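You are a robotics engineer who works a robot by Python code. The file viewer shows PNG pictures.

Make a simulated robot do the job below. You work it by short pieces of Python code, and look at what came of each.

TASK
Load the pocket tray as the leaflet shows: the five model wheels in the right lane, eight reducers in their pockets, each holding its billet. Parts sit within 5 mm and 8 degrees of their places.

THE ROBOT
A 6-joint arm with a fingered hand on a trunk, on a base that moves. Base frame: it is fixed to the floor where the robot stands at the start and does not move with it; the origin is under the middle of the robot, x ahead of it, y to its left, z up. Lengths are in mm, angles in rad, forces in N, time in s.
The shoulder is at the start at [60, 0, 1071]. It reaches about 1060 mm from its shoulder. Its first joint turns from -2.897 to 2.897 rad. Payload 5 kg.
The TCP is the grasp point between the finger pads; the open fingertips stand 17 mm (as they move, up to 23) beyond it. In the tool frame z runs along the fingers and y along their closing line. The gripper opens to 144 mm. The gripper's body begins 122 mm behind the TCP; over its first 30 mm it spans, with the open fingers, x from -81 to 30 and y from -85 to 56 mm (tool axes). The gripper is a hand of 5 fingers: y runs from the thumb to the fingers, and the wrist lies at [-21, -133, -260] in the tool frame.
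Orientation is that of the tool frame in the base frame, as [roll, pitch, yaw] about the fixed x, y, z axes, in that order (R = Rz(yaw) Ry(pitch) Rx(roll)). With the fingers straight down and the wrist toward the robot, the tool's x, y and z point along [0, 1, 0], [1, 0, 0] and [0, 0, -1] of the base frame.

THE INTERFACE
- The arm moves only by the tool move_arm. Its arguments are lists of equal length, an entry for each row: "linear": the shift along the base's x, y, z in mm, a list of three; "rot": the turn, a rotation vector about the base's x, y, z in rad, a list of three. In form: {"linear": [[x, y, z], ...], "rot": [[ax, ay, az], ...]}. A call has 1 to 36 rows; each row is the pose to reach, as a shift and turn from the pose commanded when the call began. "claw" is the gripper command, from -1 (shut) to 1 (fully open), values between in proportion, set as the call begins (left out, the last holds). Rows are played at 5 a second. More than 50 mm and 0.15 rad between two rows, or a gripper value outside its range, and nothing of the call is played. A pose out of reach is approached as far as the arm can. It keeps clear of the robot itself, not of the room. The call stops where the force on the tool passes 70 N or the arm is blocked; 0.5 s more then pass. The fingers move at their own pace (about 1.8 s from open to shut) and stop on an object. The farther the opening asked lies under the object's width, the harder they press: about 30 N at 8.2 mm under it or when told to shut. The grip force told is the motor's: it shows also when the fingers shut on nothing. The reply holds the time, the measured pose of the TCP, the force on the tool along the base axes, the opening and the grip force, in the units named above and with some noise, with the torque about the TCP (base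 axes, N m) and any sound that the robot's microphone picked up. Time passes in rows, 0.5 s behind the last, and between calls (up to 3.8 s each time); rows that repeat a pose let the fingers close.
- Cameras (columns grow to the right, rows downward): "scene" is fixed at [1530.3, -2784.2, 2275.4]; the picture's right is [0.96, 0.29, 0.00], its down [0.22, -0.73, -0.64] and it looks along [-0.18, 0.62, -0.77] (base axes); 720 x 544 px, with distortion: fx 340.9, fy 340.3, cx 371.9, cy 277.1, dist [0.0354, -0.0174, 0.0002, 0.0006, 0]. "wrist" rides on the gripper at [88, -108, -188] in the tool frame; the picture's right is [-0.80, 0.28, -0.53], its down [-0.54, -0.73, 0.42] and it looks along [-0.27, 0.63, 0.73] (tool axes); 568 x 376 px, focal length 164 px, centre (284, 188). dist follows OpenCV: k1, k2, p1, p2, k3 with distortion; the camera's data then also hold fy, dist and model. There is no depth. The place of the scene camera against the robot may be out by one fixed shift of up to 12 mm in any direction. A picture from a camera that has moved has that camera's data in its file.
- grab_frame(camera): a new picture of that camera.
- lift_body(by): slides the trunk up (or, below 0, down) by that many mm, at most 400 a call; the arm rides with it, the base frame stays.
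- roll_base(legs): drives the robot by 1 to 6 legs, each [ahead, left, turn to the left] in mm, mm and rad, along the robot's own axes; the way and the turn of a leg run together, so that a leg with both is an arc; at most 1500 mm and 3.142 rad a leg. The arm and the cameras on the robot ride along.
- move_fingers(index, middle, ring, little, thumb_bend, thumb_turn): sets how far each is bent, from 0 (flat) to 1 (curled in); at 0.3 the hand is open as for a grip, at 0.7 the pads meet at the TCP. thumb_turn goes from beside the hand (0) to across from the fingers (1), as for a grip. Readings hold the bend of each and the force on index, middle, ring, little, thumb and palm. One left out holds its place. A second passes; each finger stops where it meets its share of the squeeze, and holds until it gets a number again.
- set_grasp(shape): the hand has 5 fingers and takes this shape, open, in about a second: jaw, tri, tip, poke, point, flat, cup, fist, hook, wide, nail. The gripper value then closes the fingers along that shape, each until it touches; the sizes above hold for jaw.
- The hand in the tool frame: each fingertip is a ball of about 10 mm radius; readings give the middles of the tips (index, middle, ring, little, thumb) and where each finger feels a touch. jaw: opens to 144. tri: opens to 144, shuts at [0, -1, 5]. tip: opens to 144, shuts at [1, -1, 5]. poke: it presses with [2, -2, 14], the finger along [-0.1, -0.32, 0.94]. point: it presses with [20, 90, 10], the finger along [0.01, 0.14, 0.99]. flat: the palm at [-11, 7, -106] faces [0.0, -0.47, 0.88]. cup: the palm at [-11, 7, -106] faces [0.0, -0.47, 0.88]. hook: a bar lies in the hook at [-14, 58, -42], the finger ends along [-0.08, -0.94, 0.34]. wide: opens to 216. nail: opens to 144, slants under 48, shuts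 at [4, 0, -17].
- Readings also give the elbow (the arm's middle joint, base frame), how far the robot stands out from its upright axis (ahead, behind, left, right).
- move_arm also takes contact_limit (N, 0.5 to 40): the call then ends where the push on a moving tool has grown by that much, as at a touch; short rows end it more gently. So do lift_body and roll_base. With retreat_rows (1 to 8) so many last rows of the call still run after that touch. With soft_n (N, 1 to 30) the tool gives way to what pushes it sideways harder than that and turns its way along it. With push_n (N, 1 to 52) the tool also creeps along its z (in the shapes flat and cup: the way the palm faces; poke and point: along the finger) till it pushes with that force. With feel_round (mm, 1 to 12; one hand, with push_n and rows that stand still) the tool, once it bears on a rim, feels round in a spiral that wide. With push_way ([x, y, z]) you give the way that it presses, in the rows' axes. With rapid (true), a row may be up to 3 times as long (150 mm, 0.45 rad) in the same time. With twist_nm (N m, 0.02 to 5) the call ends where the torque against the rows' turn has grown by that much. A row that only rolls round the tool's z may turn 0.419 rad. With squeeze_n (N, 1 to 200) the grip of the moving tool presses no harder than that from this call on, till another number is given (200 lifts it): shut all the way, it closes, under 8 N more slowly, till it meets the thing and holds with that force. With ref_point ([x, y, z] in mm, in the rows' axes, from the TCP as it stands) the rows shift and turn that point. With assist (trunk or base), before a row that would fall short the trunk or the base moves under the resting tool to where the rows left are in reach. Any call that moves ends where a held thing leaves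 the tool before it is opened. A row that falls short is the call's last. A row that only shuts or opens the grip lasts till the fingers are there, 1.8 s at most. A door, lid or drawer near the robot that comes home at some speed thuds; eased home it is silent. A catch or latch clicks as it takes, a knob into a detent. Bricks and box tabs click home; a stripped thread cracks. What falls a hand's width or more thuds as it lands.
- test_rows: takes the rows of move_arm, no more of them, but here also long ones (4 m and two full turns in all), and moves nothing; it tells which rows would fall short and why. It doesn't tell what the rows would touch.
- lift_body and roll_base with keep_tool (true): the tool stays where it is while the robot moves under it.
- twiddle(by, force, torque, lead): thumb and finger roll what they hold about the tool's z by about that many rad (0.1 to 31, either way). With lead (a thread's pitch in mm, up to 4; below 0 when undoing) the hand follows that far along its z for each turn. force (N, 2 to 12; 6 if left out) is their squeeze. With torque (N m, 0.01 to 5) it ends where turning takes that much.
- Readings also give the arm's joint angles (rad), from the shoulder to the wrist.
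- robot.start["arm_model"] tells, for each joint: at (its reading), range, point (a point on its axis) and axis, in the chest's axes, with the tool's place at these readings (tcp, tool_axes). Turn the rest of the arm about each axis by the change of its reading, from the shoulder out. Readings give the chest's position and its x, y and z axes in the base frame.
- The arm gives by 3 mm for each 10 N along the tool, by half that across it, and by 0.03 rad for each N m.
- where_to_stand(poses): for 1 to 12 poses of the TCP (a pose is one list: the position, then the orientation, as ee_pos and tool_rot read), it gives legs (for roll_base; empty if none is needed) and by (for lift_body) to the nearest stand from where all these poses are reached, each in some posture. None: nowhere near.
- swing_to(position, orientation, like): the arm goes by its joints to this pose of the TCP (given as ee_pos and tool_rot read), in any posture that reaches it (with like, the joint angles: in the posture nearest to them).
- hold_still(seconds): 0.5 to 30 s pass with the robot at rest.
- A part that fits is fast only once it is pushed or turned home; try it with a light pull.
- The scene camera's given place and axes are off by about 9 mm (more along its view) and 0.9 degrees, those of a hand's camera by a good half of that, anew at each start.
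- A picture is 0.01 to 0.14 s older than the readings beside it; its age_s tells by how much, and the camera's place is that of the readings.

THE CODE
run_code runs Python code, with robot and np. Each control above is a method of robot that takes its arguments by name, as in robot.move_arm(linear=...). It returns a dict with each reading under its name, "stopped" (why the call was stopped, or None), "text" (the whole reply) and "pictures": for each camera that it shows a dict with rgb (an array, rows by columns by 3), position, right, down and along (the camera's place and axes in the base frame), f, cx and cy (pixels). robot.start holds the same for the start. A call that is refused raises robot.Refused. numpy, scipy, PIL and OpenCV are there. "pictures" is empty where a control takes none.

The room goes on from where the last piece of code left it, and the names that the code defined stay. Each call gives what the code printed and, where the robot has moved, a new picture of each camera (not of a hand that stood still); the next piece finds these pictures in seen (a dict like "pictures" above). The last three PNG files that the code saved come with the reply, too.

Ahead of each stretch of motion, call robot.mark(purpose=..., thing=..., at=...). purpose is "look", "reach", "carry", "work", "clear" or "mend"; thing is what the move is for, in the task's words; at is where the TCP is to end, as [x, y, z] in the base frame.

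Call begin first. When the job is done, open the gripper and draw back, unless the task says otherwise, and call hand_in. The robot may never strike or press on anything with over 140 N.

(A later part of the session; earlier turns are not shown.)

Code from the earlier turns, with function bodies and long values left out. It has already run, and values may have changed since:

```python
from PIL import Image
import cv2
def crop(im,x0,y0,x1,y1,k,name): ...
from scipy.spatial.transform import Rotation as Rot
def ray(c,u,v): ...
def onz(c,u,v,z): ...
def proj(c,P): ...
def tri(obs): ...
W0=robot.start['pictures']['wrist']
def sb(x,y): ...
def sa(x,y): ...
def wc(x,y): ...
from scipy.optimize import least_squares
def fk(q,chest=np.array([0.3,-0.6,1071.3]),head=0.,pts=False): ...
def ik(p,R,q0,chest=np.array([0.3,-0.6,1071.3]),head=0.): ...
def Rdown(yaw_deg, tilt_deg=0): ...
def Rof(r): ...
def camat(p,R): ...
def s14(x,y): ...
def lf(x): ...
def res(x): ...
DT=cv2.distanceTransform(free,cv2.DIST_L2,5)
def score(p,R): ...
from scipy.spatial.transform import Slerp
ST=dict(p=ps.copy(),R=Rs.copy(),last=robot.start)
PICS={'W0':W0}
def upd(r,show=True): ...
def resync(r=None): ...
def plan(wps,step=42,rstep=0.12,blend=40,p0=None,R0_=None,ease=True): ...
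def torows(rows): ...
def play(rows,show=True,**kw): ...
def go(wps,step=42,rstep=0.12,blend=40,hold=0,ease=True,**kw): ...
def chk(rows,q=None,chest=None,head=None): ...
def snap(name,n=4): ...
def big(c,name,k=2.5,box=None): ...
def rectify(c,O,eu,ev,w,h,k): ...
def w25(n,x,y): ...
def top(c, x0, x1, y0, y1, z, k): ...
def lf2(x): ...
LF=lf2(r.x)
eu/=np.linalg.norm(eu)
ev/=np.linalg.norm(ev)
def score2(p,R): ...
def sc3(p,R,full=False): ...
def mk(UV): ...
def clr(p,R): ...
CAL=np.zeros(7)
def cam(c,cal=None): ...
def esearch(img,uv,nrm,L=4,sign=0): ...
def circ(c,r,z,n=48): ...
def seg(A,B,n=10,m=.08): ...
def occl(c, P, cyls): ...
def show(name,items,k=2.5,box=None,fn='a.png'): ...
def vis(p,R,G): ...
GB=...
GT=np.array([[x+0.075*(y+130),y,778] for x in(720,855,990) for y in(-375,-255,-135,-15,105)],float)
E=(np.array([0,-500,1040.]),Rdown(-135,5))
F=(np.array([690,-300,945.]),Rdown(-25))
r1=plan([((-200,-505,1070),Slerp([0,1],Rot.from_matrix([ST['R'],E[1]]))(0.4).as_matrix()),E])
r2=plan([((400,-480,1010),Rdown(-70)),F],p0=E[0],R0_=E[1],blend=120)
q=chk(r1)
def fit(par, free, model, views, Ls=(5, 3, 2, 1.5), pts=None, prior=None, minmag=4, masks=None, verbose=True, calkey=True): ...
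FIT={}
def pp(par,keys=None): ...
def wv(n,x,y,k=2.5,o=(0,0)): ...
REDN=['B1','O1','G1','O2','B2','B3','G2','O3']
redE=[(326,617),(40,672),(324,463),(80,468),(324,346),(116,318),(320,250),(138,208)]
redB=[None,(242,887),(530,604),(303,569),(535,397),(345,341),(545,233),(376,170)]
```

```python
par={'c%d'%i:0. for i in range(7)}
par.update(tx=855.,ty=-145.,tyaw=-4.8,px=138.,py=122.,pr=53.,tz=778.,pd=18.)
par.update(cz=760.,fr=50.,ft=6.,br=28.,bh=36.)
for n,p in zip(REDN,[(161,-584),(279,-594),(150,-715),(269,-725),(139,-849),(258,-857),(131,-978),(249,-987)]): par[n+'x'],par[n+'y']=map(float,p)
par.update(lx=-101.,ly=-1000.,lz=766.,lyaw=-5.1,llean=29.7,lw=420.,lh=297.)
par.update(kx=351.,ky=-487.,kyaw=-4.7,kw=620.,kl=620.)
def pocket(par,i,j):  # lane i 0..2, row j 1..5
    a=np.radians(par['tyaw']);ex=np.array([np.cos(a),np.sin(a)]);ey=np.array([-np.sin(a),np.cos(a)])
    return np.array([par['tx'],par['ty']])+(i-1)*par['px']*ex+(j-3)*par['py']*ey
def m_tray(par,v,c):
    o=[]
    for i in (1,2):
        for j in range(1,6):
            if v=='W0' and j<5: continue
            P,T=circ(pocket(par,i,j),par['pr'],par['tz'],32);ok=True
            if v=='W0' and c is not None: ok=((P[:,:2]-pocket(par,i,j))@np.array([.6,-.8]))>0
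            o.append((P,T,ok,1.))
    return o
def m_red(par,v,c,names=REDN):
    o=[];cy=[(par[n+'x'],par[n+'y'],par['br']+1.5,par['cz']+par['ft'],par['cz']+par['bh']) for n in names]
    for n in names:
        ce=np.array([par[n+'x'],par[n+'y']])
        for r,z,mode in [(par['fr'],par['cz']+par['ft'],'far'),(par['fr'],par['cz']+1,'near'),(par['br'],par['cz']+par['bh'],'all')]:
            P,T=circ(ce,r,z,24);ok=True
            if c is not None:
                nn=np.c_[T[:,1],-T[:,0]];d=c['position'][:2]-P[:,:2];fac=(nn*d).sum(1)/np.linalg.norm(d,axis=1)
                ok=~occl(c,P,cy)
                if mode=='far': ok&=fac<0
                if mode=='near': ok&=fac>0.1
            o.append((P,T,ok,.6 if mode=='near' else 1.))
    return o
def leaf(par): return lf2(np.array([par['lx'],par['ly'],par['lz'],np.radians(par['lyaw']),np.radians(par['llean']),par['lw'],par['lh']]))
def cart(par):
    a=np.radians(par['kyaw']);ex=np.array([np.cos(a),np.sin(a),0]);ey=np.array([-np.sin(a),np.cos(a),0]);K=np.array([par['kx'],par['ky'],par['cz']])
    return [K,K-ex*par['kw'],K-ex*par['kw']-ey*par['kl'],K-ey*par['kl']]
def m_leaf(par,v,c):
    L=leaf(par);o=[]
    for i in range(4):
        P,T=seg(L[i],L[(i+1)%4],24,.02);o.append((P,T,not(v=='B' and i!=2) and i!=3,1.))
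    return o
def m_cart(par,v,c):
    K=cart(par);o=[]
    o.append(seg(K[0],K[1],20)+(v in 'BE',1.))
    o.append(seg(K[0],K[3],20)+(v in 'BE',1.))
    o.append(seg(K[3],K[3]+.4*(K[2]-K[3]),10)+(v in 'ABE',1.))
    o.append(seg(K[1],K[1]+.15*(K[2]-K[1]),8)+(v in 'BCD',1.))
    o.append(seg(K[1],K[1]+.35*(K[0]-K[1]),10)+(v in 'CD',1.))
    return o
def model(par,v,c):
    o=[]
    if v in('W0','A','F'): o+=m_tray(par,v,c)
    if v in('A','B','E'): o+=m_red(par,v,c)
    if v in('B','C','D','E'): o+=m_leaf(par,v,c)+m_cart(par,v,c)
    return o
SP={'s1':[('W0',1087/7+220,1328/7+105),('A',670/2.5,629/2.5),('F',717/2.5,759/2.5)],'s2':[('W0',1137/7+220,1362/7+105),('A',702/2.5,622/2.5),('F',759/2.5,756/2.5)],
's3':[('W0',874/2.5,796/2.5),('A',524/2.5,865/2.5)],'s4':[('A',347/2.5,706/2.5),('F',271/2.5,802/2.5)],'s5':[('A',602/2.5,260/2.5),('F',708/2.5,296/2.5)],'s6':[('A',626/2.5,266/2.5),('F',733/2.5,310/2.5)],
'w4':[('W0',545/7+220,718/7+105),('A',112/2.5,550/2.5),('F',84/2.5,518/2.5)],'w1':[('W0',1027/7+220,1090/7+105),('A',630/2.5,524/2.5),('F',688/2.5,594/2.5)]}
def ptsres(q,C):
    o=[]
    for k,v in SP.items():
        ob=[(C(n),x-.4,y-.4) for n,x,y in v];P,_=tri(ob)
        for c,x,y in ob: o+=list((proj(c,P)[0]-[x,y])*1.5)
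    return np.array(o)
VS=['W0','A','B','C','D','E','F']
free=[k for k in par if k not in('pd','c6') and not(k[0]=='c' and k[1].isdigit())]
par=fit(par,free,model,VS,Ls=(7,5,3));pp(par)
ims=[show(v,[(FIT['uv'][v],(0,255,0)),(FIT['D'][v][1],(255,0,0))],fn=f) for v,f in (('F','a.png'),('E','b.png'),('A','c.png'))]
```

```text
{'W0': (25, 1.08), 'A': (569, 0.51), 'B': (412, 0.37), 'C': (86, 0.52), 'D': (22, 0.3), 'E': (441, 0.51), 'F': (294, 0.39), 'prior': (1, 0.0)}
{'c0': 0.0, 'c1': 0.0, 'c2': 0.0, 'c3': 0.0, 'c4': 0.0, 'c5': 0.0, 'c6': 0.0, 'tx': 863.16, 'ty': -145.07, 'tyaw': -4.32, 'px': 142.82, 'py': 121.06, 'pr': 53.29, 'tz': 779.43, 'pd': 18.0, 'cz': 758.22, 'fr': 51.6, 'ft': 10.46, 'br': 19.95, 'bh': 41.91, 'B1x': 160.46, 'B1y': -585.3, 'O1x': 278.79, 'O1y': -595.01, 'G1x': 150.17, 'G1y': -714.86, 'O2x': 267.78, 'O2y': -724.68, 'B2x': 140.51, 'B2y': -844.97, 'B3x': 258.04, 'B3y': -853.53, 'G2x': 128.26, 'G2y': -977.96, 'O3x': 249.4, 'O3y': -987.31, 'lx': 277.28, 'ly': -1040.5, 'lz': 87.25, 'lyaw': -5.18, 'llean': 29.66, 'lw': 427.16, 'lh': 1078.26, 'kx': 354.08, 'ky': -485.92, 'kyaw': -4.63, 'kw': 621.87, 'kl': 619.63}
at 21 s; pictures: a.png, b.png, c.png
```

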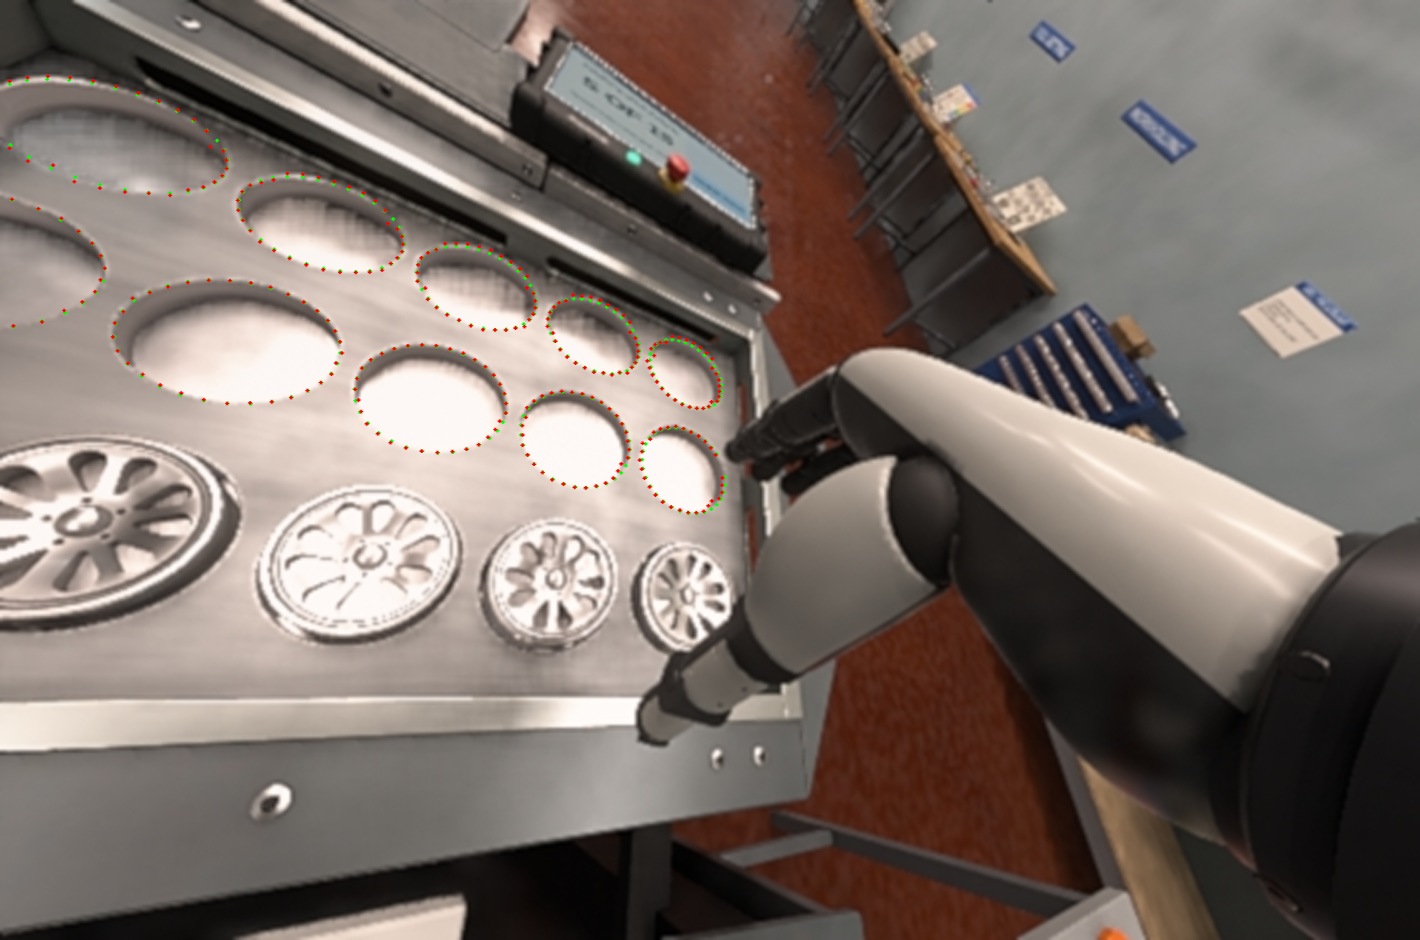

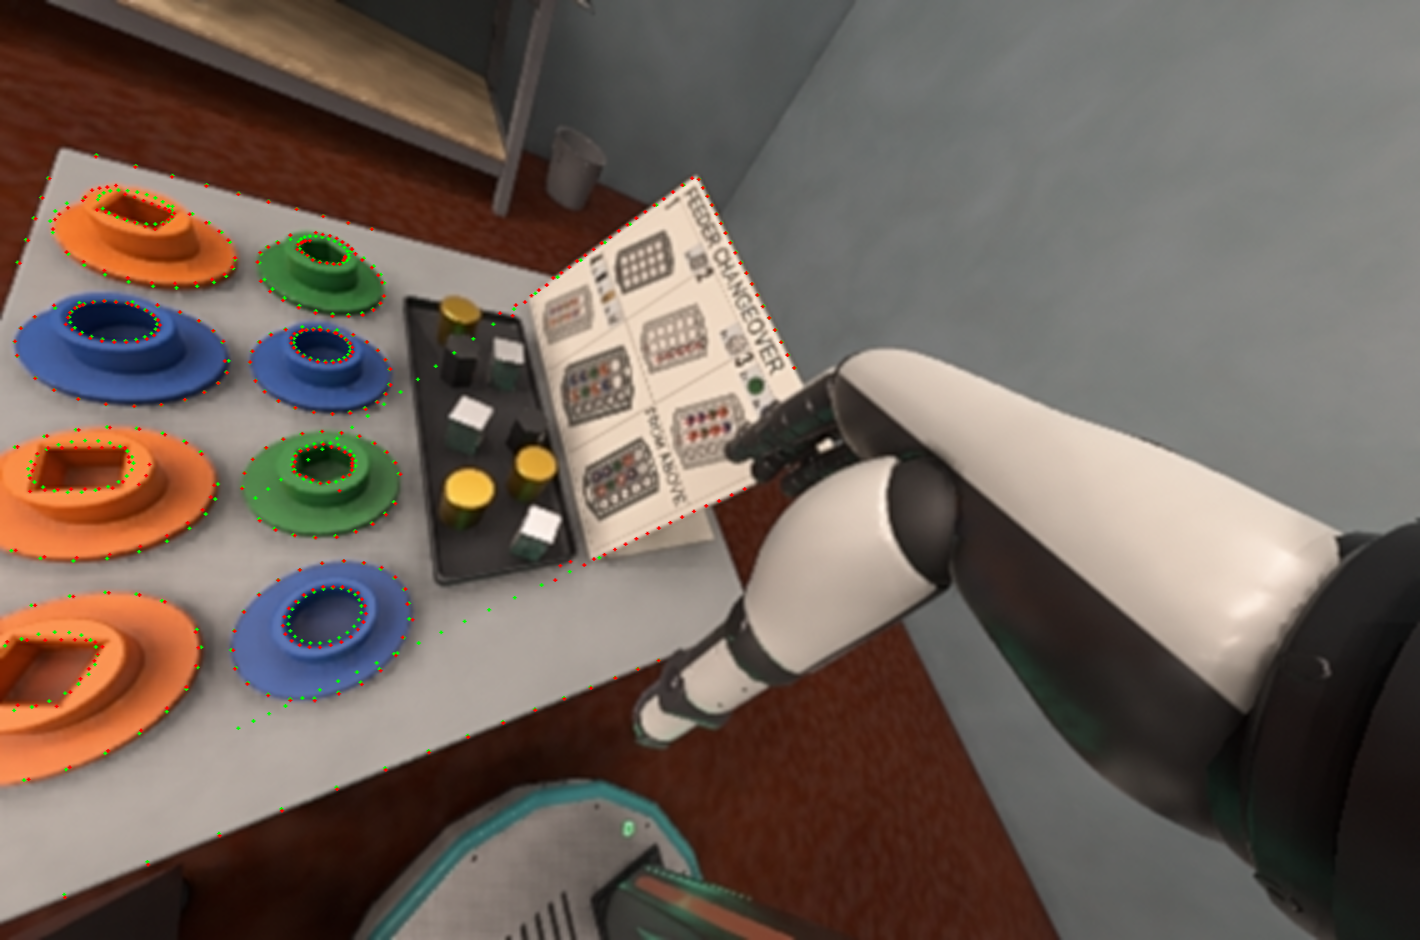

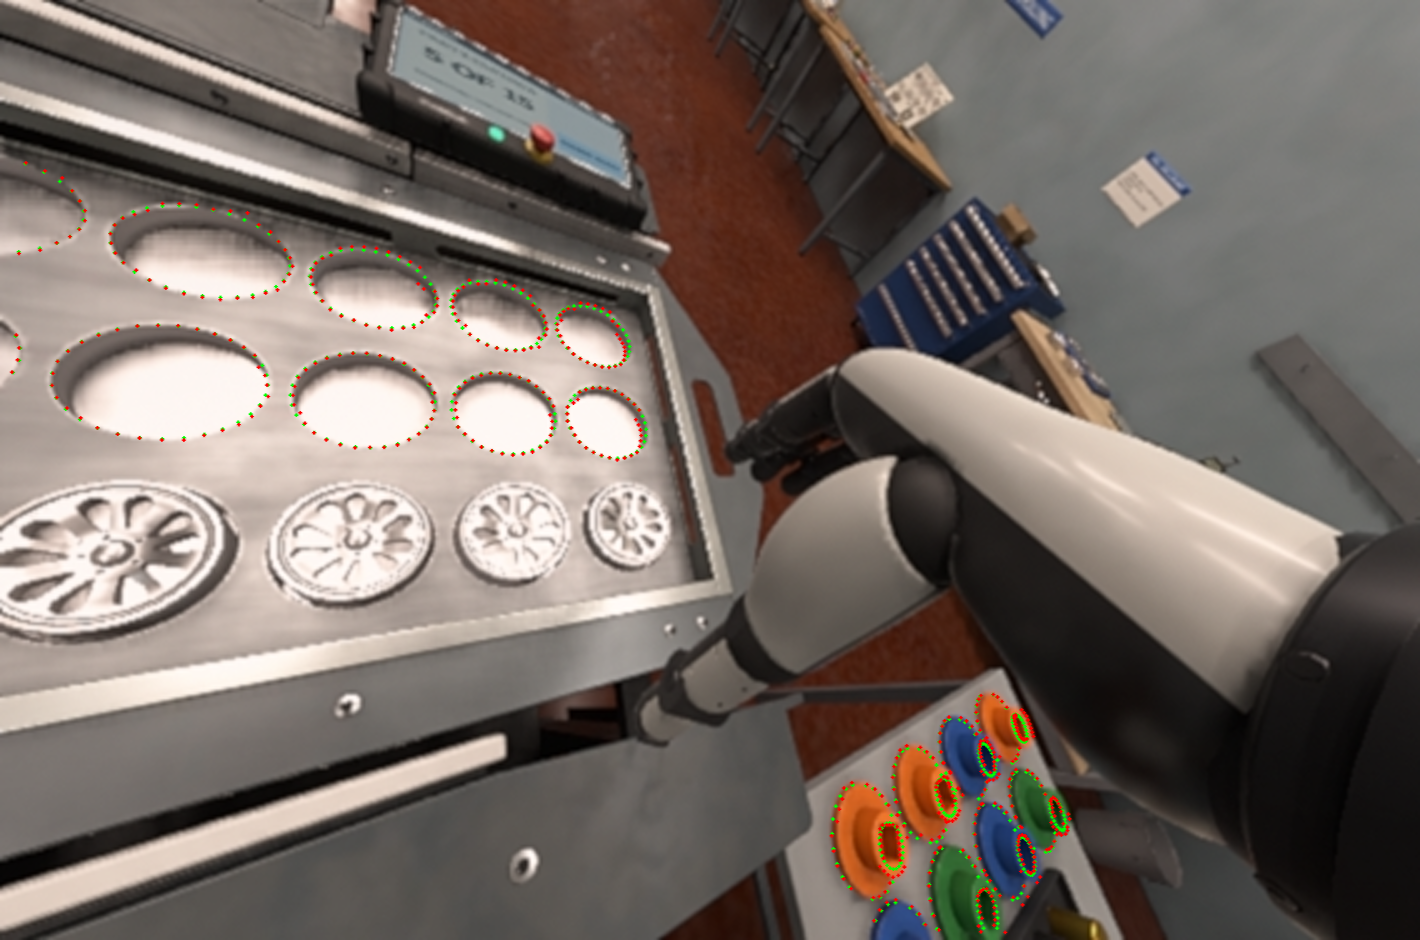

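```python
def yaw_from(P,c0,n):
    a=np.array([np.arctan2(p[1]-c0[1],p[0]-c0[0]) for p in P]);return np.degrees(np.angle(np.exp(1j*n*a).mean())/n),np.mean([np.hypot(*(p[:2]-c0[:2])) for p in P])
cor={'O1':[(234,825),(306,858),(259,947),(181,914)],'O2':[(275,529),(346,536),(333,606),(260,601)],'O3':[(368,145),(408,172),(387,197),(345,167)],'G1':[(528,568),(556,585),(557,621),(531,641),(502,624),(500,587)],'G2':[(541,211),(563,226),(565,249),(549,255),(526,239),(523,217)]}
for n,v in cor.items():
    P=np.array([onz(*wv('B',x,y,5,(160,105)),799) for x,y in v]);a,r=yaw_from(P,P.mean(0),len(v));print(n,P.mean(0),a,r);par[n+'a']=a
def poly_(ce,rc,z,n,a,m=5):
    V=[np.array([ce[0]+rc*np.cos(np.radians(a)+k*2*np.pi/n),ce[1]+rc*np.sin(np.radians(a)+k*2*np.pi/n),z]) for k in range(n)]
    s=[seg(V[k],V[(k+1)%n],m,.18) for k in range(n)]
    return np.vstack([x[0] for x in s]),np.vstack([x[1] for x in s])
par.update(br=28.,rB=21.,rO=24.5,rG=21.,lx=-101.,ly=-1000.,lz=766.,lyaw=-5.1,llean=29.7,lw=424.,lh=297.)
def bore(par,n,ce,z,a=None):
    if n[0]=='B': return circ(ce,par['rB'],z,24)
    a=par[n+'a'] if a is None else a
    return poly_(ce,par['rO'],z,4,a,6) if n[0]=='O' else poly_(ce,par['rG'],z,6,a,4)
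def m_red(par,v,c,names=REDN):
    o=[];cy=[(par[n+'x'],par[n+'y'],par['br']+1.5,par['cz']+par['ft'],par['cz']+par['bh']) for n in names]
    for n in names:
        ce=np.array([par[n+'x'],par[n+'y']])
        for r,z,mode in [(par['fr'],par['cz']+par['ft'],'far'),(par['fr'],par['cz']+1,'near'),(par['br'],par['cz']+par['bh'],'all')]:
            P,T=circ(ce,r,z,24);ok=True
            if c is not None:
                nn=np.c_[T[:,1],-T[:,0]];d=c['position'][:2]-P[:,:2];fac=(nn*d).sum(1)/np.linalg.norm(d,axis=1)
                ok=~occl(c,P,cy)
                if mode=='far': ok&=fac<0
                if mode=='near': ok&=fac>0.1
                if mode=='all' and v=='A': ok&=False
            o.append((P,T,ok,{'near':.6,'all':.5,'far':1}[mode]))
        o.append(bore(par,n,ce,par['cz']+par['bh'])+(v!='A',1.))
    return o
free=[k for k in par if k not in('pd','c6','lh')]
pri={'c0':4,'c1':4,'c2':4,'c3':8,'c4':8,'c5':8}
par=fit(par,free,model,VS,Ls=(2.5,2,1.5,1.5),pts=ptsres,prior=pri);pp(par);pp(FIT['sd'])
ims=[show(v,[(FIT['uv'][v],(0,255,0)),(FIT['D'][v][1],(255,0,0))],fn=f) for v,f in (('E','b.png'),)]
```

```text
O1 [ 278.2 -595.1  799. ] 18.82501866981646 23.25531384378923
O2 [ 268.4 -726.1  799. ] 42.464615784250086 24.118554725943437
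O3 [ 248.7 -986.4  799. ] 19.834860355722775 20.379622407949824
G1 [ 149.5 -716.8  799. ] -26.394533338865806 19.763291298395256
G2 [ 130.  -980.8  799. ] -23.952906130761953 18.647880573067695
{'W0': (27, 0.34), 'A': (388, 0.21), 'B': (582, 0.14), 'C': (90, 0.12), 'D': (15, 0.09), 'E': (603, 0.16), 'F': (294, 0.3), 'pts': (40, 0.49), 'prior': (7, 0.09)}
{'c0': -1.78, 'c1': 6.18, 'c2': 1.25, 'c3': 1.86, 'c4': -0.02, 'c5': 3.71, 'c6': 0.0, 'tx': 864.08, 'ty': -144.41, 'tyaw': -4.44, 'px': 144.45, 'py': 122.97, 'pr': 54.18, 'tz': 769.41, 'pd': 18.0, 'cz': 754.88, 'fr': 51.75, 'ft': 10.61, 'br': 28.52, 'bh': 41.02, 'B1x': 160.99, 'B1y': -582.03, 'O1x': 279.2, 'O1y': -591.4, 'G1x': 150.96, 'G1y': -711.81, 'O2x': 268.6, 'O2y': -720.98, 'B2x': 140.74, 'B2y': -841.75, 'B3x': 258.52, 'B3y': -850.99, 'G2x': 130.25, 'G2y': -972.76, 'O3x': 248.42, 'O3y': -981.63, 'lx': -104.52, 'ly': -1000.22, 'lz': 765.33, 'lyaw': -5.78, 'llean': 29.45, 'lw': 425.23, 'lh': 297.0, 'kx': 354.62, 'ky': -483.09, 'kyaw': -4.66, 'kw': 621.33, 'kl': 620.65, 'O1a': 19.25, 'O2a': 41.03, 'O3a': 21.62, 'G1a': -37.89, 'G2a': -49.69, 'rB': 21.11, 'rO': 22.51, 'rG': 19.75}
{'c0': 0.6, 'c1': 0.71, 'c2': 0.53, 'c3': 0.53, 'c4': 0.62, 'c5': 0.72, 'tx': 0.61, 'ty': 0.59, 'tyaw': 0.05, 'px': 0.29, 'py': 0.21, 'pr': 0.11, 'tz': 1.02, 'cz': 0.9, 'fr': 0.1, 'ft': 0.39, 'br': 0.09, 'bh': 0.26, 'B1x': 0.42, 'B1y': 0.4, 'O1x': 0.4, 'O1y': 0.34, 'G1x': 0.49, 'G1y': 0.44, 'O2x': 0.51, 'O2y': 0.41, 'B2x': 0.59, 'B2y': 0.48, 'B3x': 0.6, 'B3y': 0.45, 'G2x': 0.7, 'G2y': 0.54, 'O3x': 0.68, 'O3y': 0.51, 'lx': 1.58, 'ly': 1.31, 'lz': 0.5, 'lyaw': 0.13, 'llean': 0.09, 'lw': 1.48, 'kx': 0.39, 'ky': 0.39, 'kyaw': 0.06, 'kw': 0.63, 'kl': 0.76, 'O1a': 1.25, 'O2a': 0.85, 'O3a': 1.09, 'G1a': 1.77, 'G2a': 2.68, 'rB': 0.09, 'rO': 0.1, 'rG':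 0.14}
at 21 s; pictures: b.png
```

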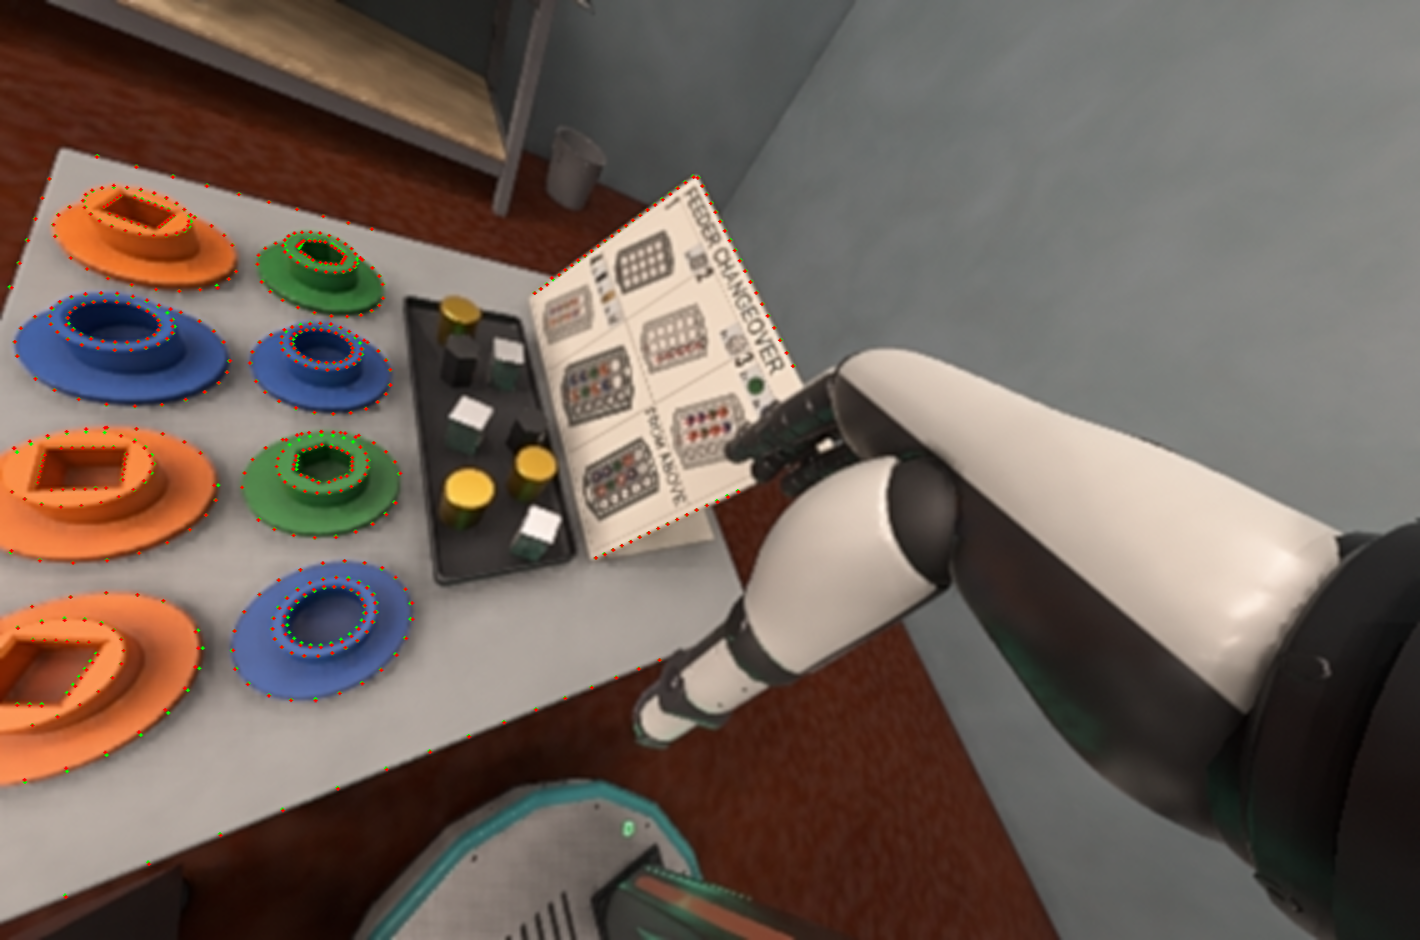

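```python
CAL=np.array([par['c%d'%i] for i in range(7)])
for k,v in SP.items(): print(k,tri([(cam(PICS[n]),x-.4,y-.4) for n,x,y in v]))
for i in range(3): print([pocket(par,i,j).round(1).tolist() for j in range(1,6)])
c=cam(PICS['F'])
it=[(proj(c,circ(pocket(par,0,j),par['pr'],par['tz'],60)[0]),(255,0,0)) for j in range(1,6)]+[(proj(c,circ(pocket(par,0,j),51,par['tz']+18,60)[0]),(0,0,255)) for j in range(1,6)]+[(proj(c,circ(pocket(par,1,j),53,par['tz']-18,60)[0]),(0,200,0)) for j in range(1,6)]
show('F',it,5.5,(0,100,310,280),'a.png')
c=cam(PICS['W0'])
it=[(proj(c,circ(pocket(par,i,j),par['pr'],par['tz'],40)[0]),(255,0,0)) for j in range(1,6) for i in range(3)]+[(proj(c,circ(pocket(par,0,j),51,par['tz']+18,40)[0]),(0,0,255)) for j in range(1,6)]
show('W0',it,8,(230,110,400,290),'b.png');
```

```text
s1 (array([ 573.1, -379. ,  810. ]), [2.0, 0.8, 1.5])
s2 (array([ 569.8, -418.7,  809.8]), [1.1, 0.6, 0.9])
s3 (array([ 464.4, -216.2,  843.3]), [0.3, 0.3])
s4 (array([ 592.4, -127.7,  806.3]), [0.5, 0.5])
s5 (array([1106.6, -422.5,  807.4]), [1.8, 1.8])
s6 (array([1115.3, -469.9,  799.9]), [1.3, 1.3])
w4 (array([730.6, -10. , 778.6]), [0.7, 0.4, 0.7])
w1 (array([ 698.1, -379.1,  780.7]), [5.4, 1.3, 4.2])
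[[701.0, -378.4], [710.6, -255.8], [720.1, -133.2], [729.6, -10.6], [739.1, 112.0]]
[[845.1, -389.6], [854.6, -267.0], [864.1, -144.4], [873.6, -21.8], [883.1, 100.8]]
[[989.1, -400.8], [998.6, -278.2], [1008.1, -155.6], [1017.6, -33.0], [1027.1, 89.6]]
at 21 s; pictures: a.png, b.png
```

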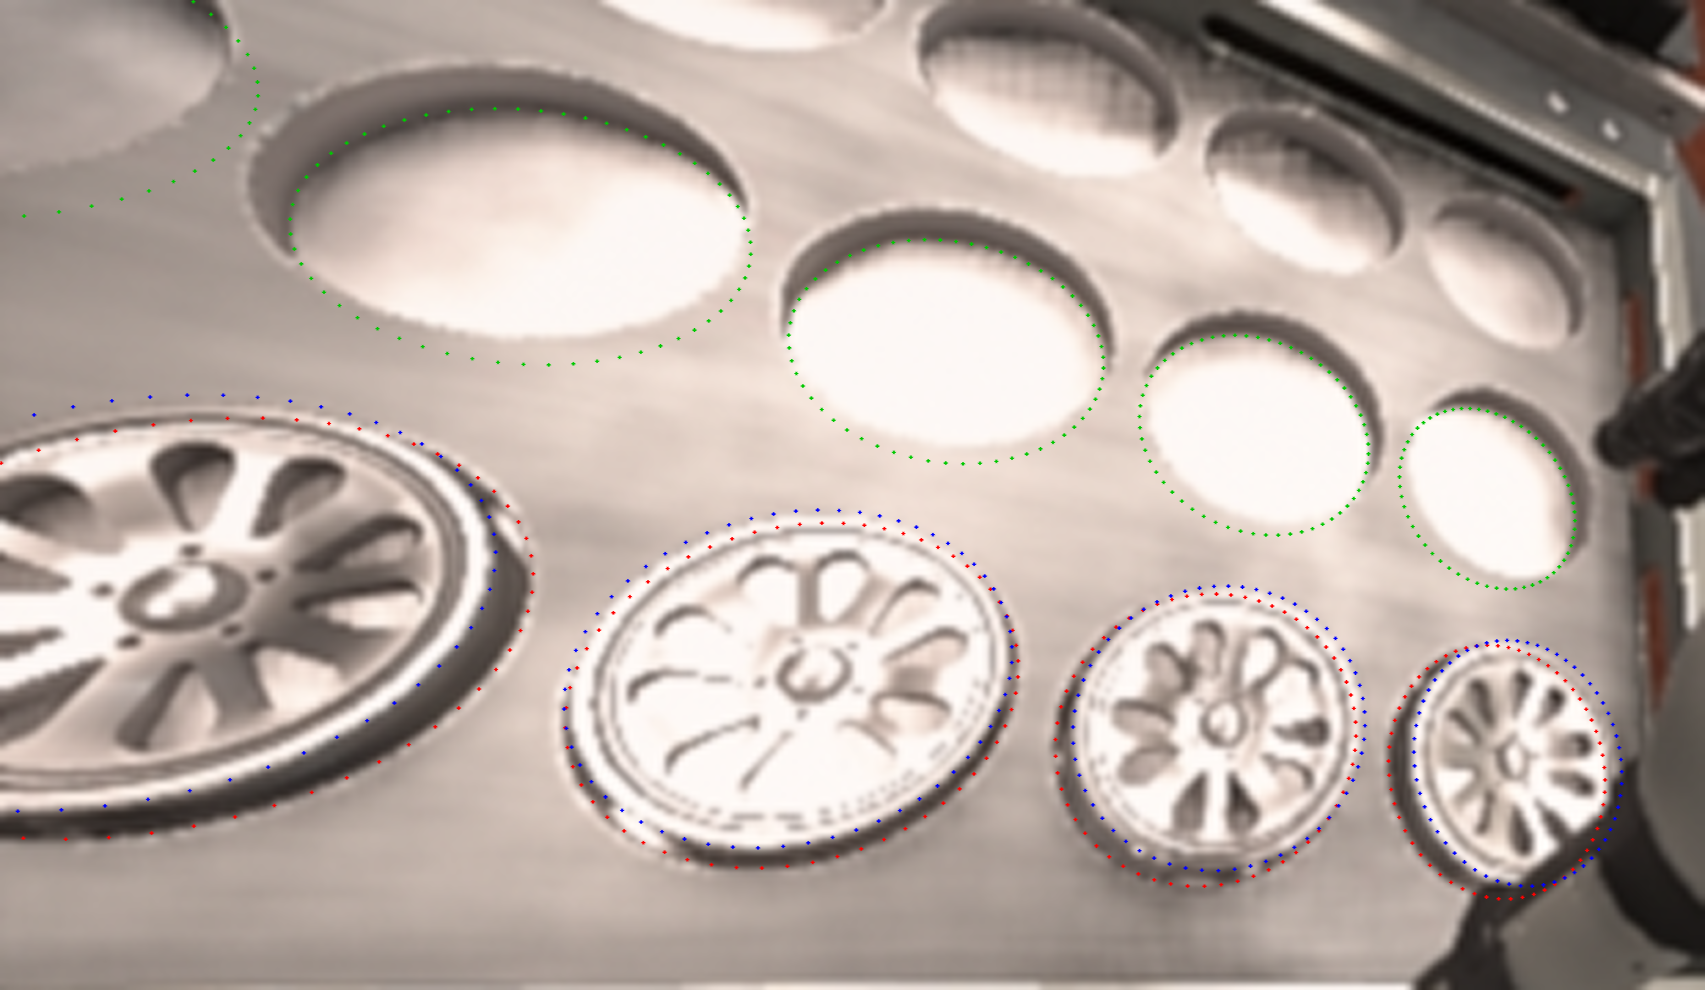

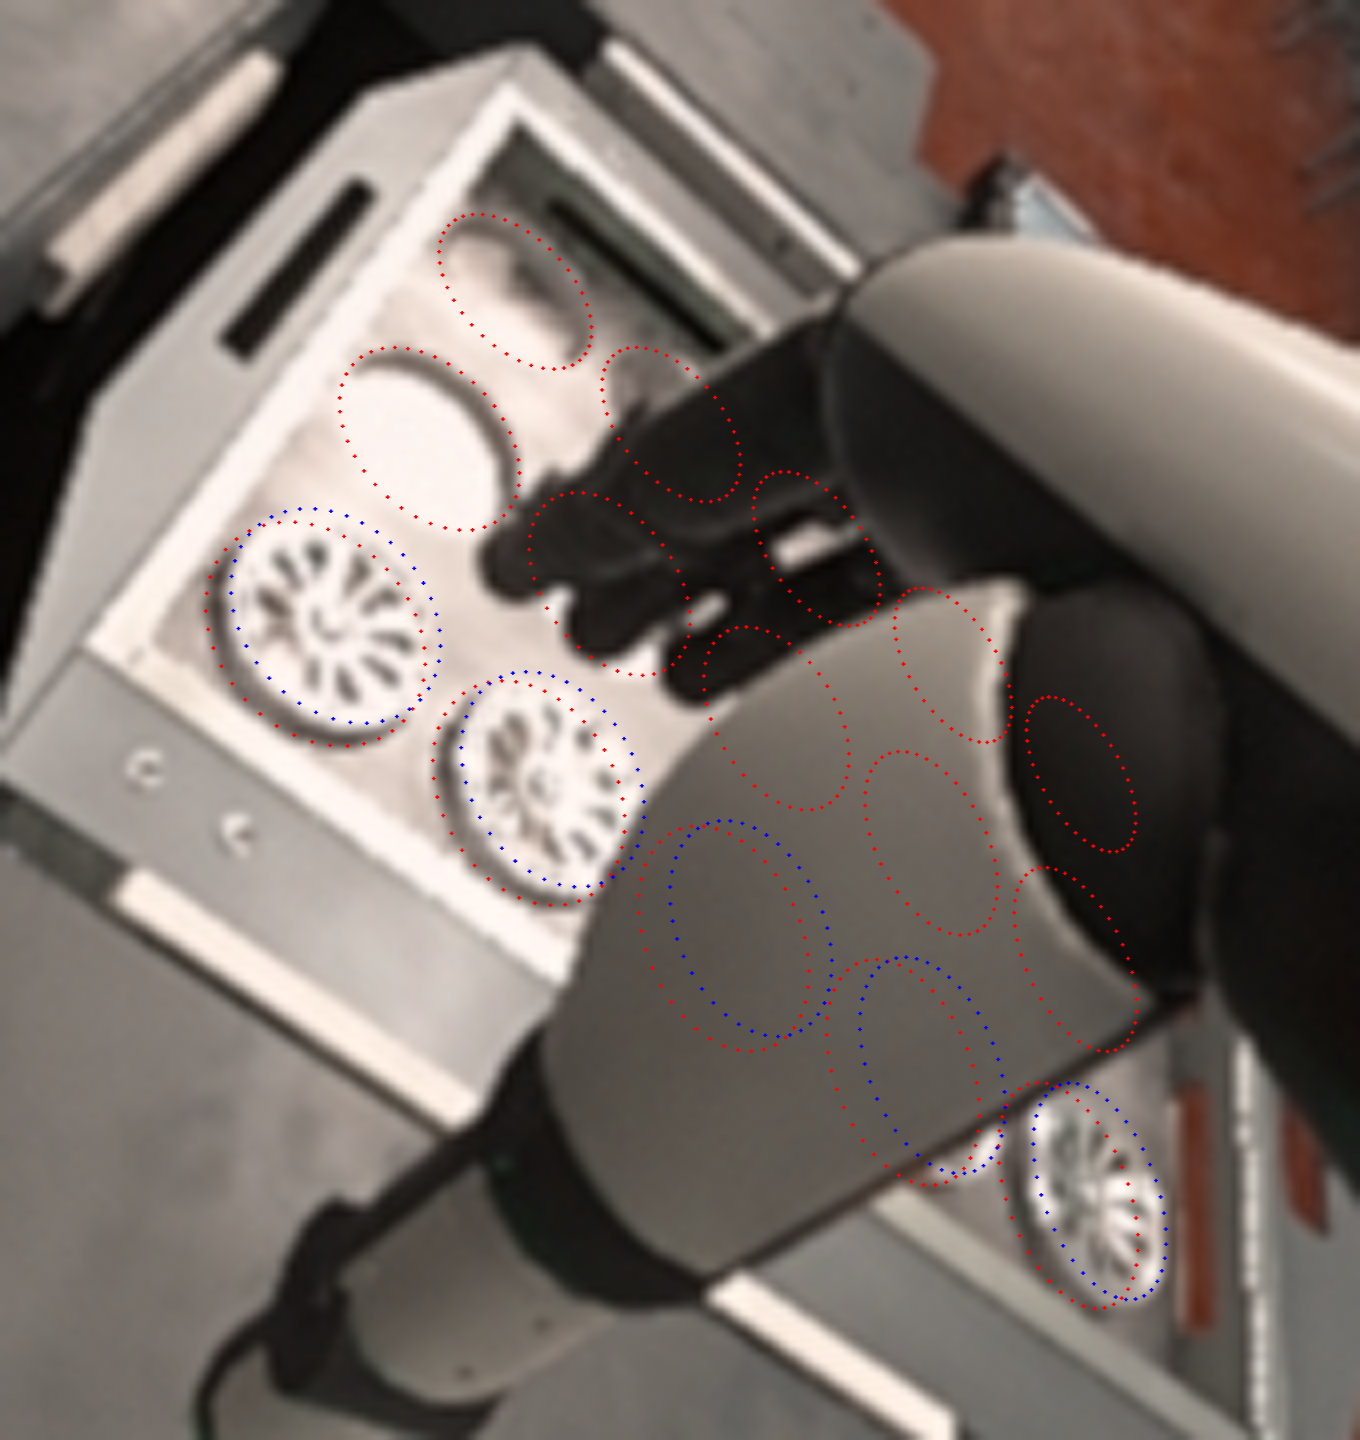

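```python
def tf(par):
    a=np.radians(par['tyaw']);return np.array([par['tx'],par['ty'],0]),np.array([np.cos(a),np.sin(a),0]),np.array([-np.sin(a),np.cos(a),0])
def traytop(n,z,k=1.3,grid=True):
    O,ex,ey=tf(par);im=rectify(cam(PICS[n]),O-330*ex+400*ey+[0,0,z],ex,-ey,660,800,k).copy()
    if grid:
        for x in range(-300,301,50):
            for y in range(-400,401,50): cv2.circle(im,(int((x+330)*k),int((400-y)*k)),2,(0,255,0) if x and y else (255,0,0),-1)
    return im
Image.fromarray(np.hstack([traytop('F',par['tz']),traytop('F',811)])).save('a.png')
Image.fromarray(np.hstack([traytop('A',811),traytop('W0',811)])).save('b.png')
def maxreach(yaw,roll,z=790):
    R=Rdown(yaw)@Rot.from_euler('y',np.radians(roll)).as_matrix();lo,hi=700,1060;q=np.array(ST['last']['joint angles'])
    q,e=ik(np.array([760,0,z]),R,q)
    for d in range(760,1060,5):
        q2,e=ik(np.array([60.+d,0,z]),R,q)
        if e>.3: return d-5,q.round(2).tolist()
        q=q2
for yaw,roll in[(0,0),(-9,0),(-25,0),(25,0),(-40,0),(40,-20),(30,-15),(-40,15)]: print(yaw,roll,maxreach(yaw,roll))
print(robot.hold_still.__doc__, ST['p'], robot.grab_frame(camera='wrist').keys())
```

```text
0 0 (900, [0.03, 1.45, 0.0, 0.29, -0.21, 0.89, -0.27])
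-9 0 (900, [-0.0, 1.4, 0.0, 0.37, -0.37, 0.86, 0.01])
-25 0 (895, [-0.05, 1.42, 0.0, 0.33, -0.65, 0.98, 0.4])
25 0 (875, [0.1, 1.44, 0.0, 0.3, 0.14, 1.02, -0.99])
-40 0 (880, [-0.09, 1.47, 0.0, 0.23, -0.86, 1.19, 0.65])
40 -20 (910, [0.04, 1.4, 0.0, 0.39, 0.12, 0.79, -1.25])
30 -15 (905, [0.03, 1.44, 0.0, 0.3, -0.01, 0.85, -0.98])
-40 15 (925, [-0.03, 1.47, 0.0, 0.27, -0.59, 0.91, 0.75])
None [ 690. -300.  945.] dict_keys(['stopped', 'text', 'taken', 'pictures'])
at 21 s; pictures: a.png, b.png
```

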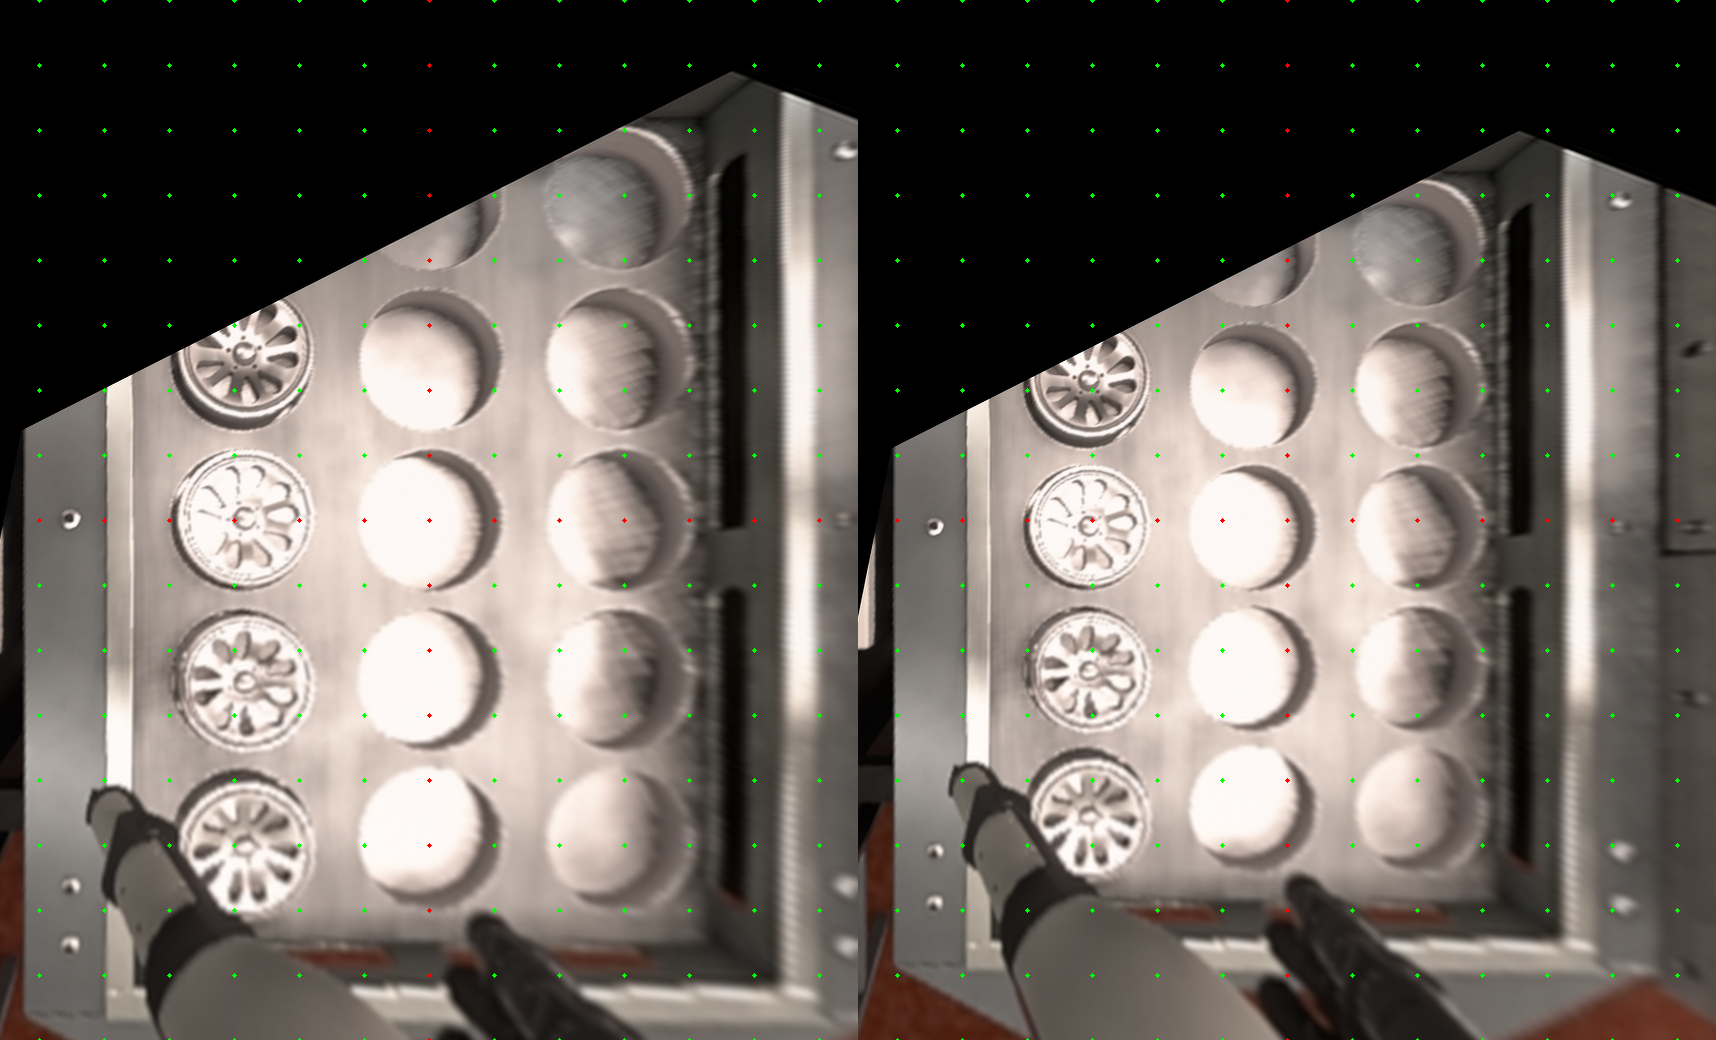

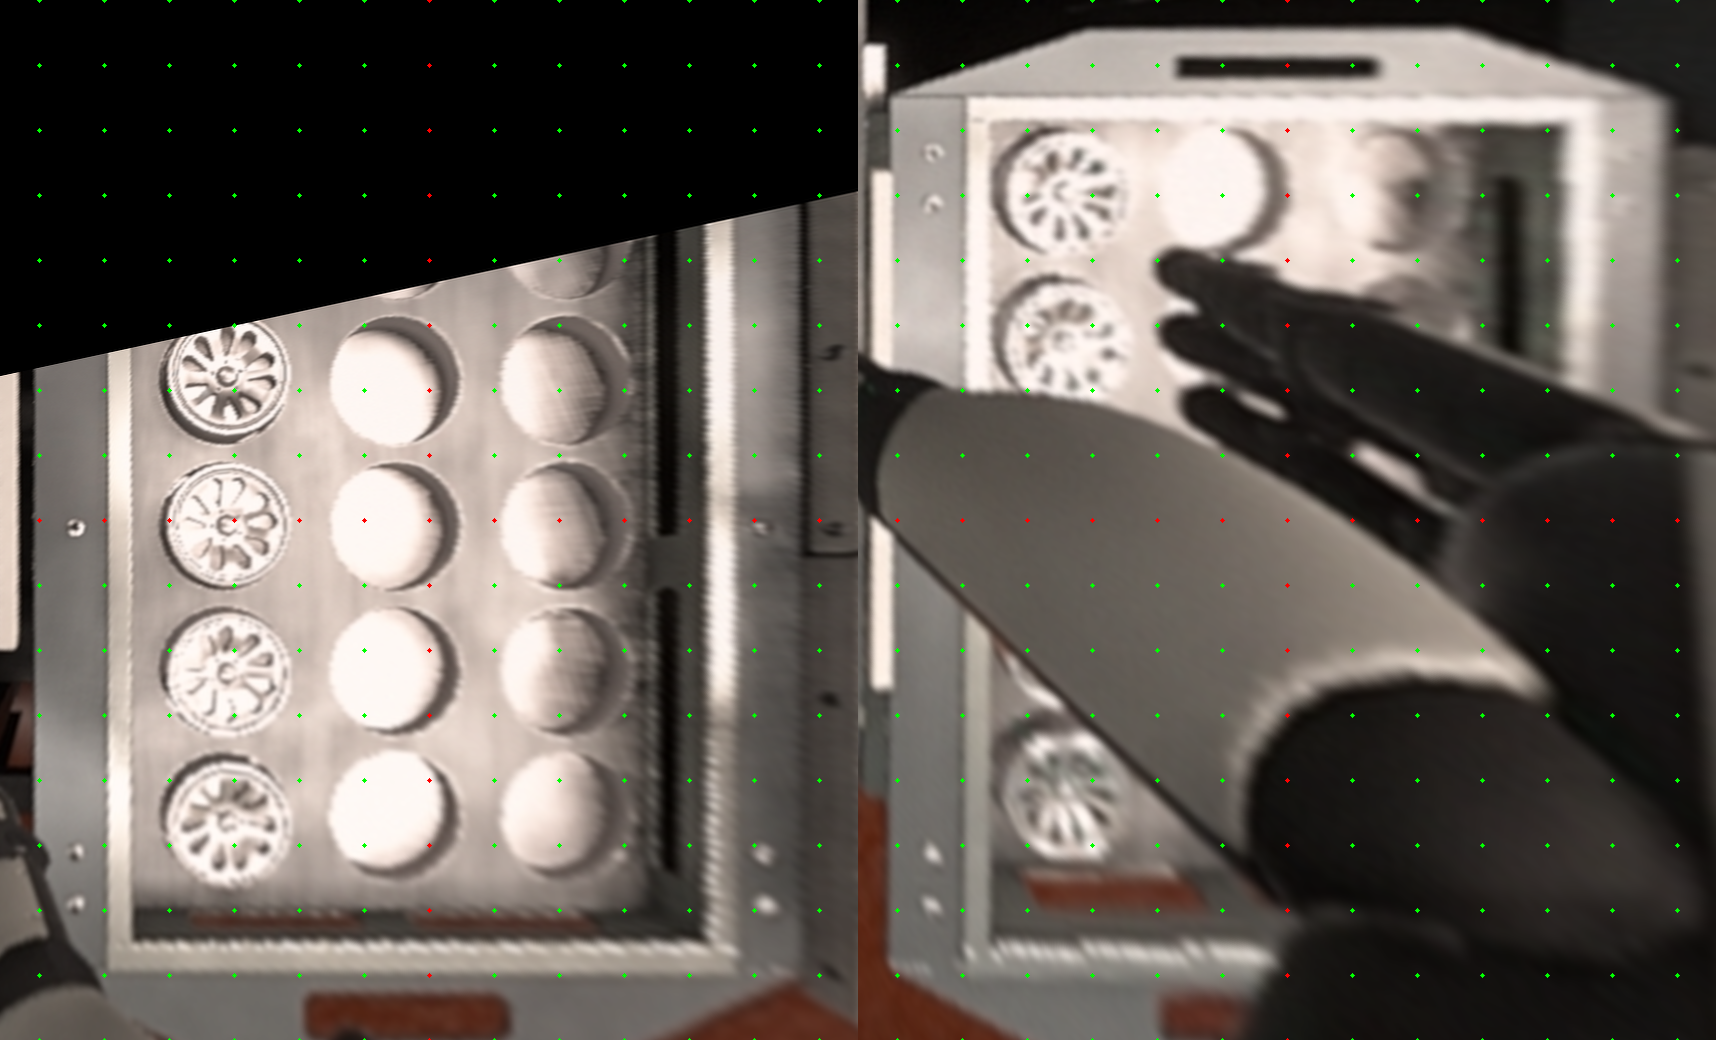

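```python
c=PICS['D'];im=rectify(c,LF[1]+355*eu-76*ev,eu,-ev,28,28,25)
Image.fromarray(im).save('a.png')
def wheeltop(n,ce,z,k=3.5):
    O,ex,ey=tf(par);return rectify(cam(PICS[n]),np.r_[ce,z]-60*ex+60*ey,ex,-ey,120,120,k)
rowsim=[np.hstack([wheeltop(n,pocket(par,0,j),782,2.8) for j in range(1,6)]) for n in('F','A','W0')]
Image.fromarray(np.vstack(rowsim)).save('b.png')
```

```text
at 21 s; pictures: a.png, b.png
```

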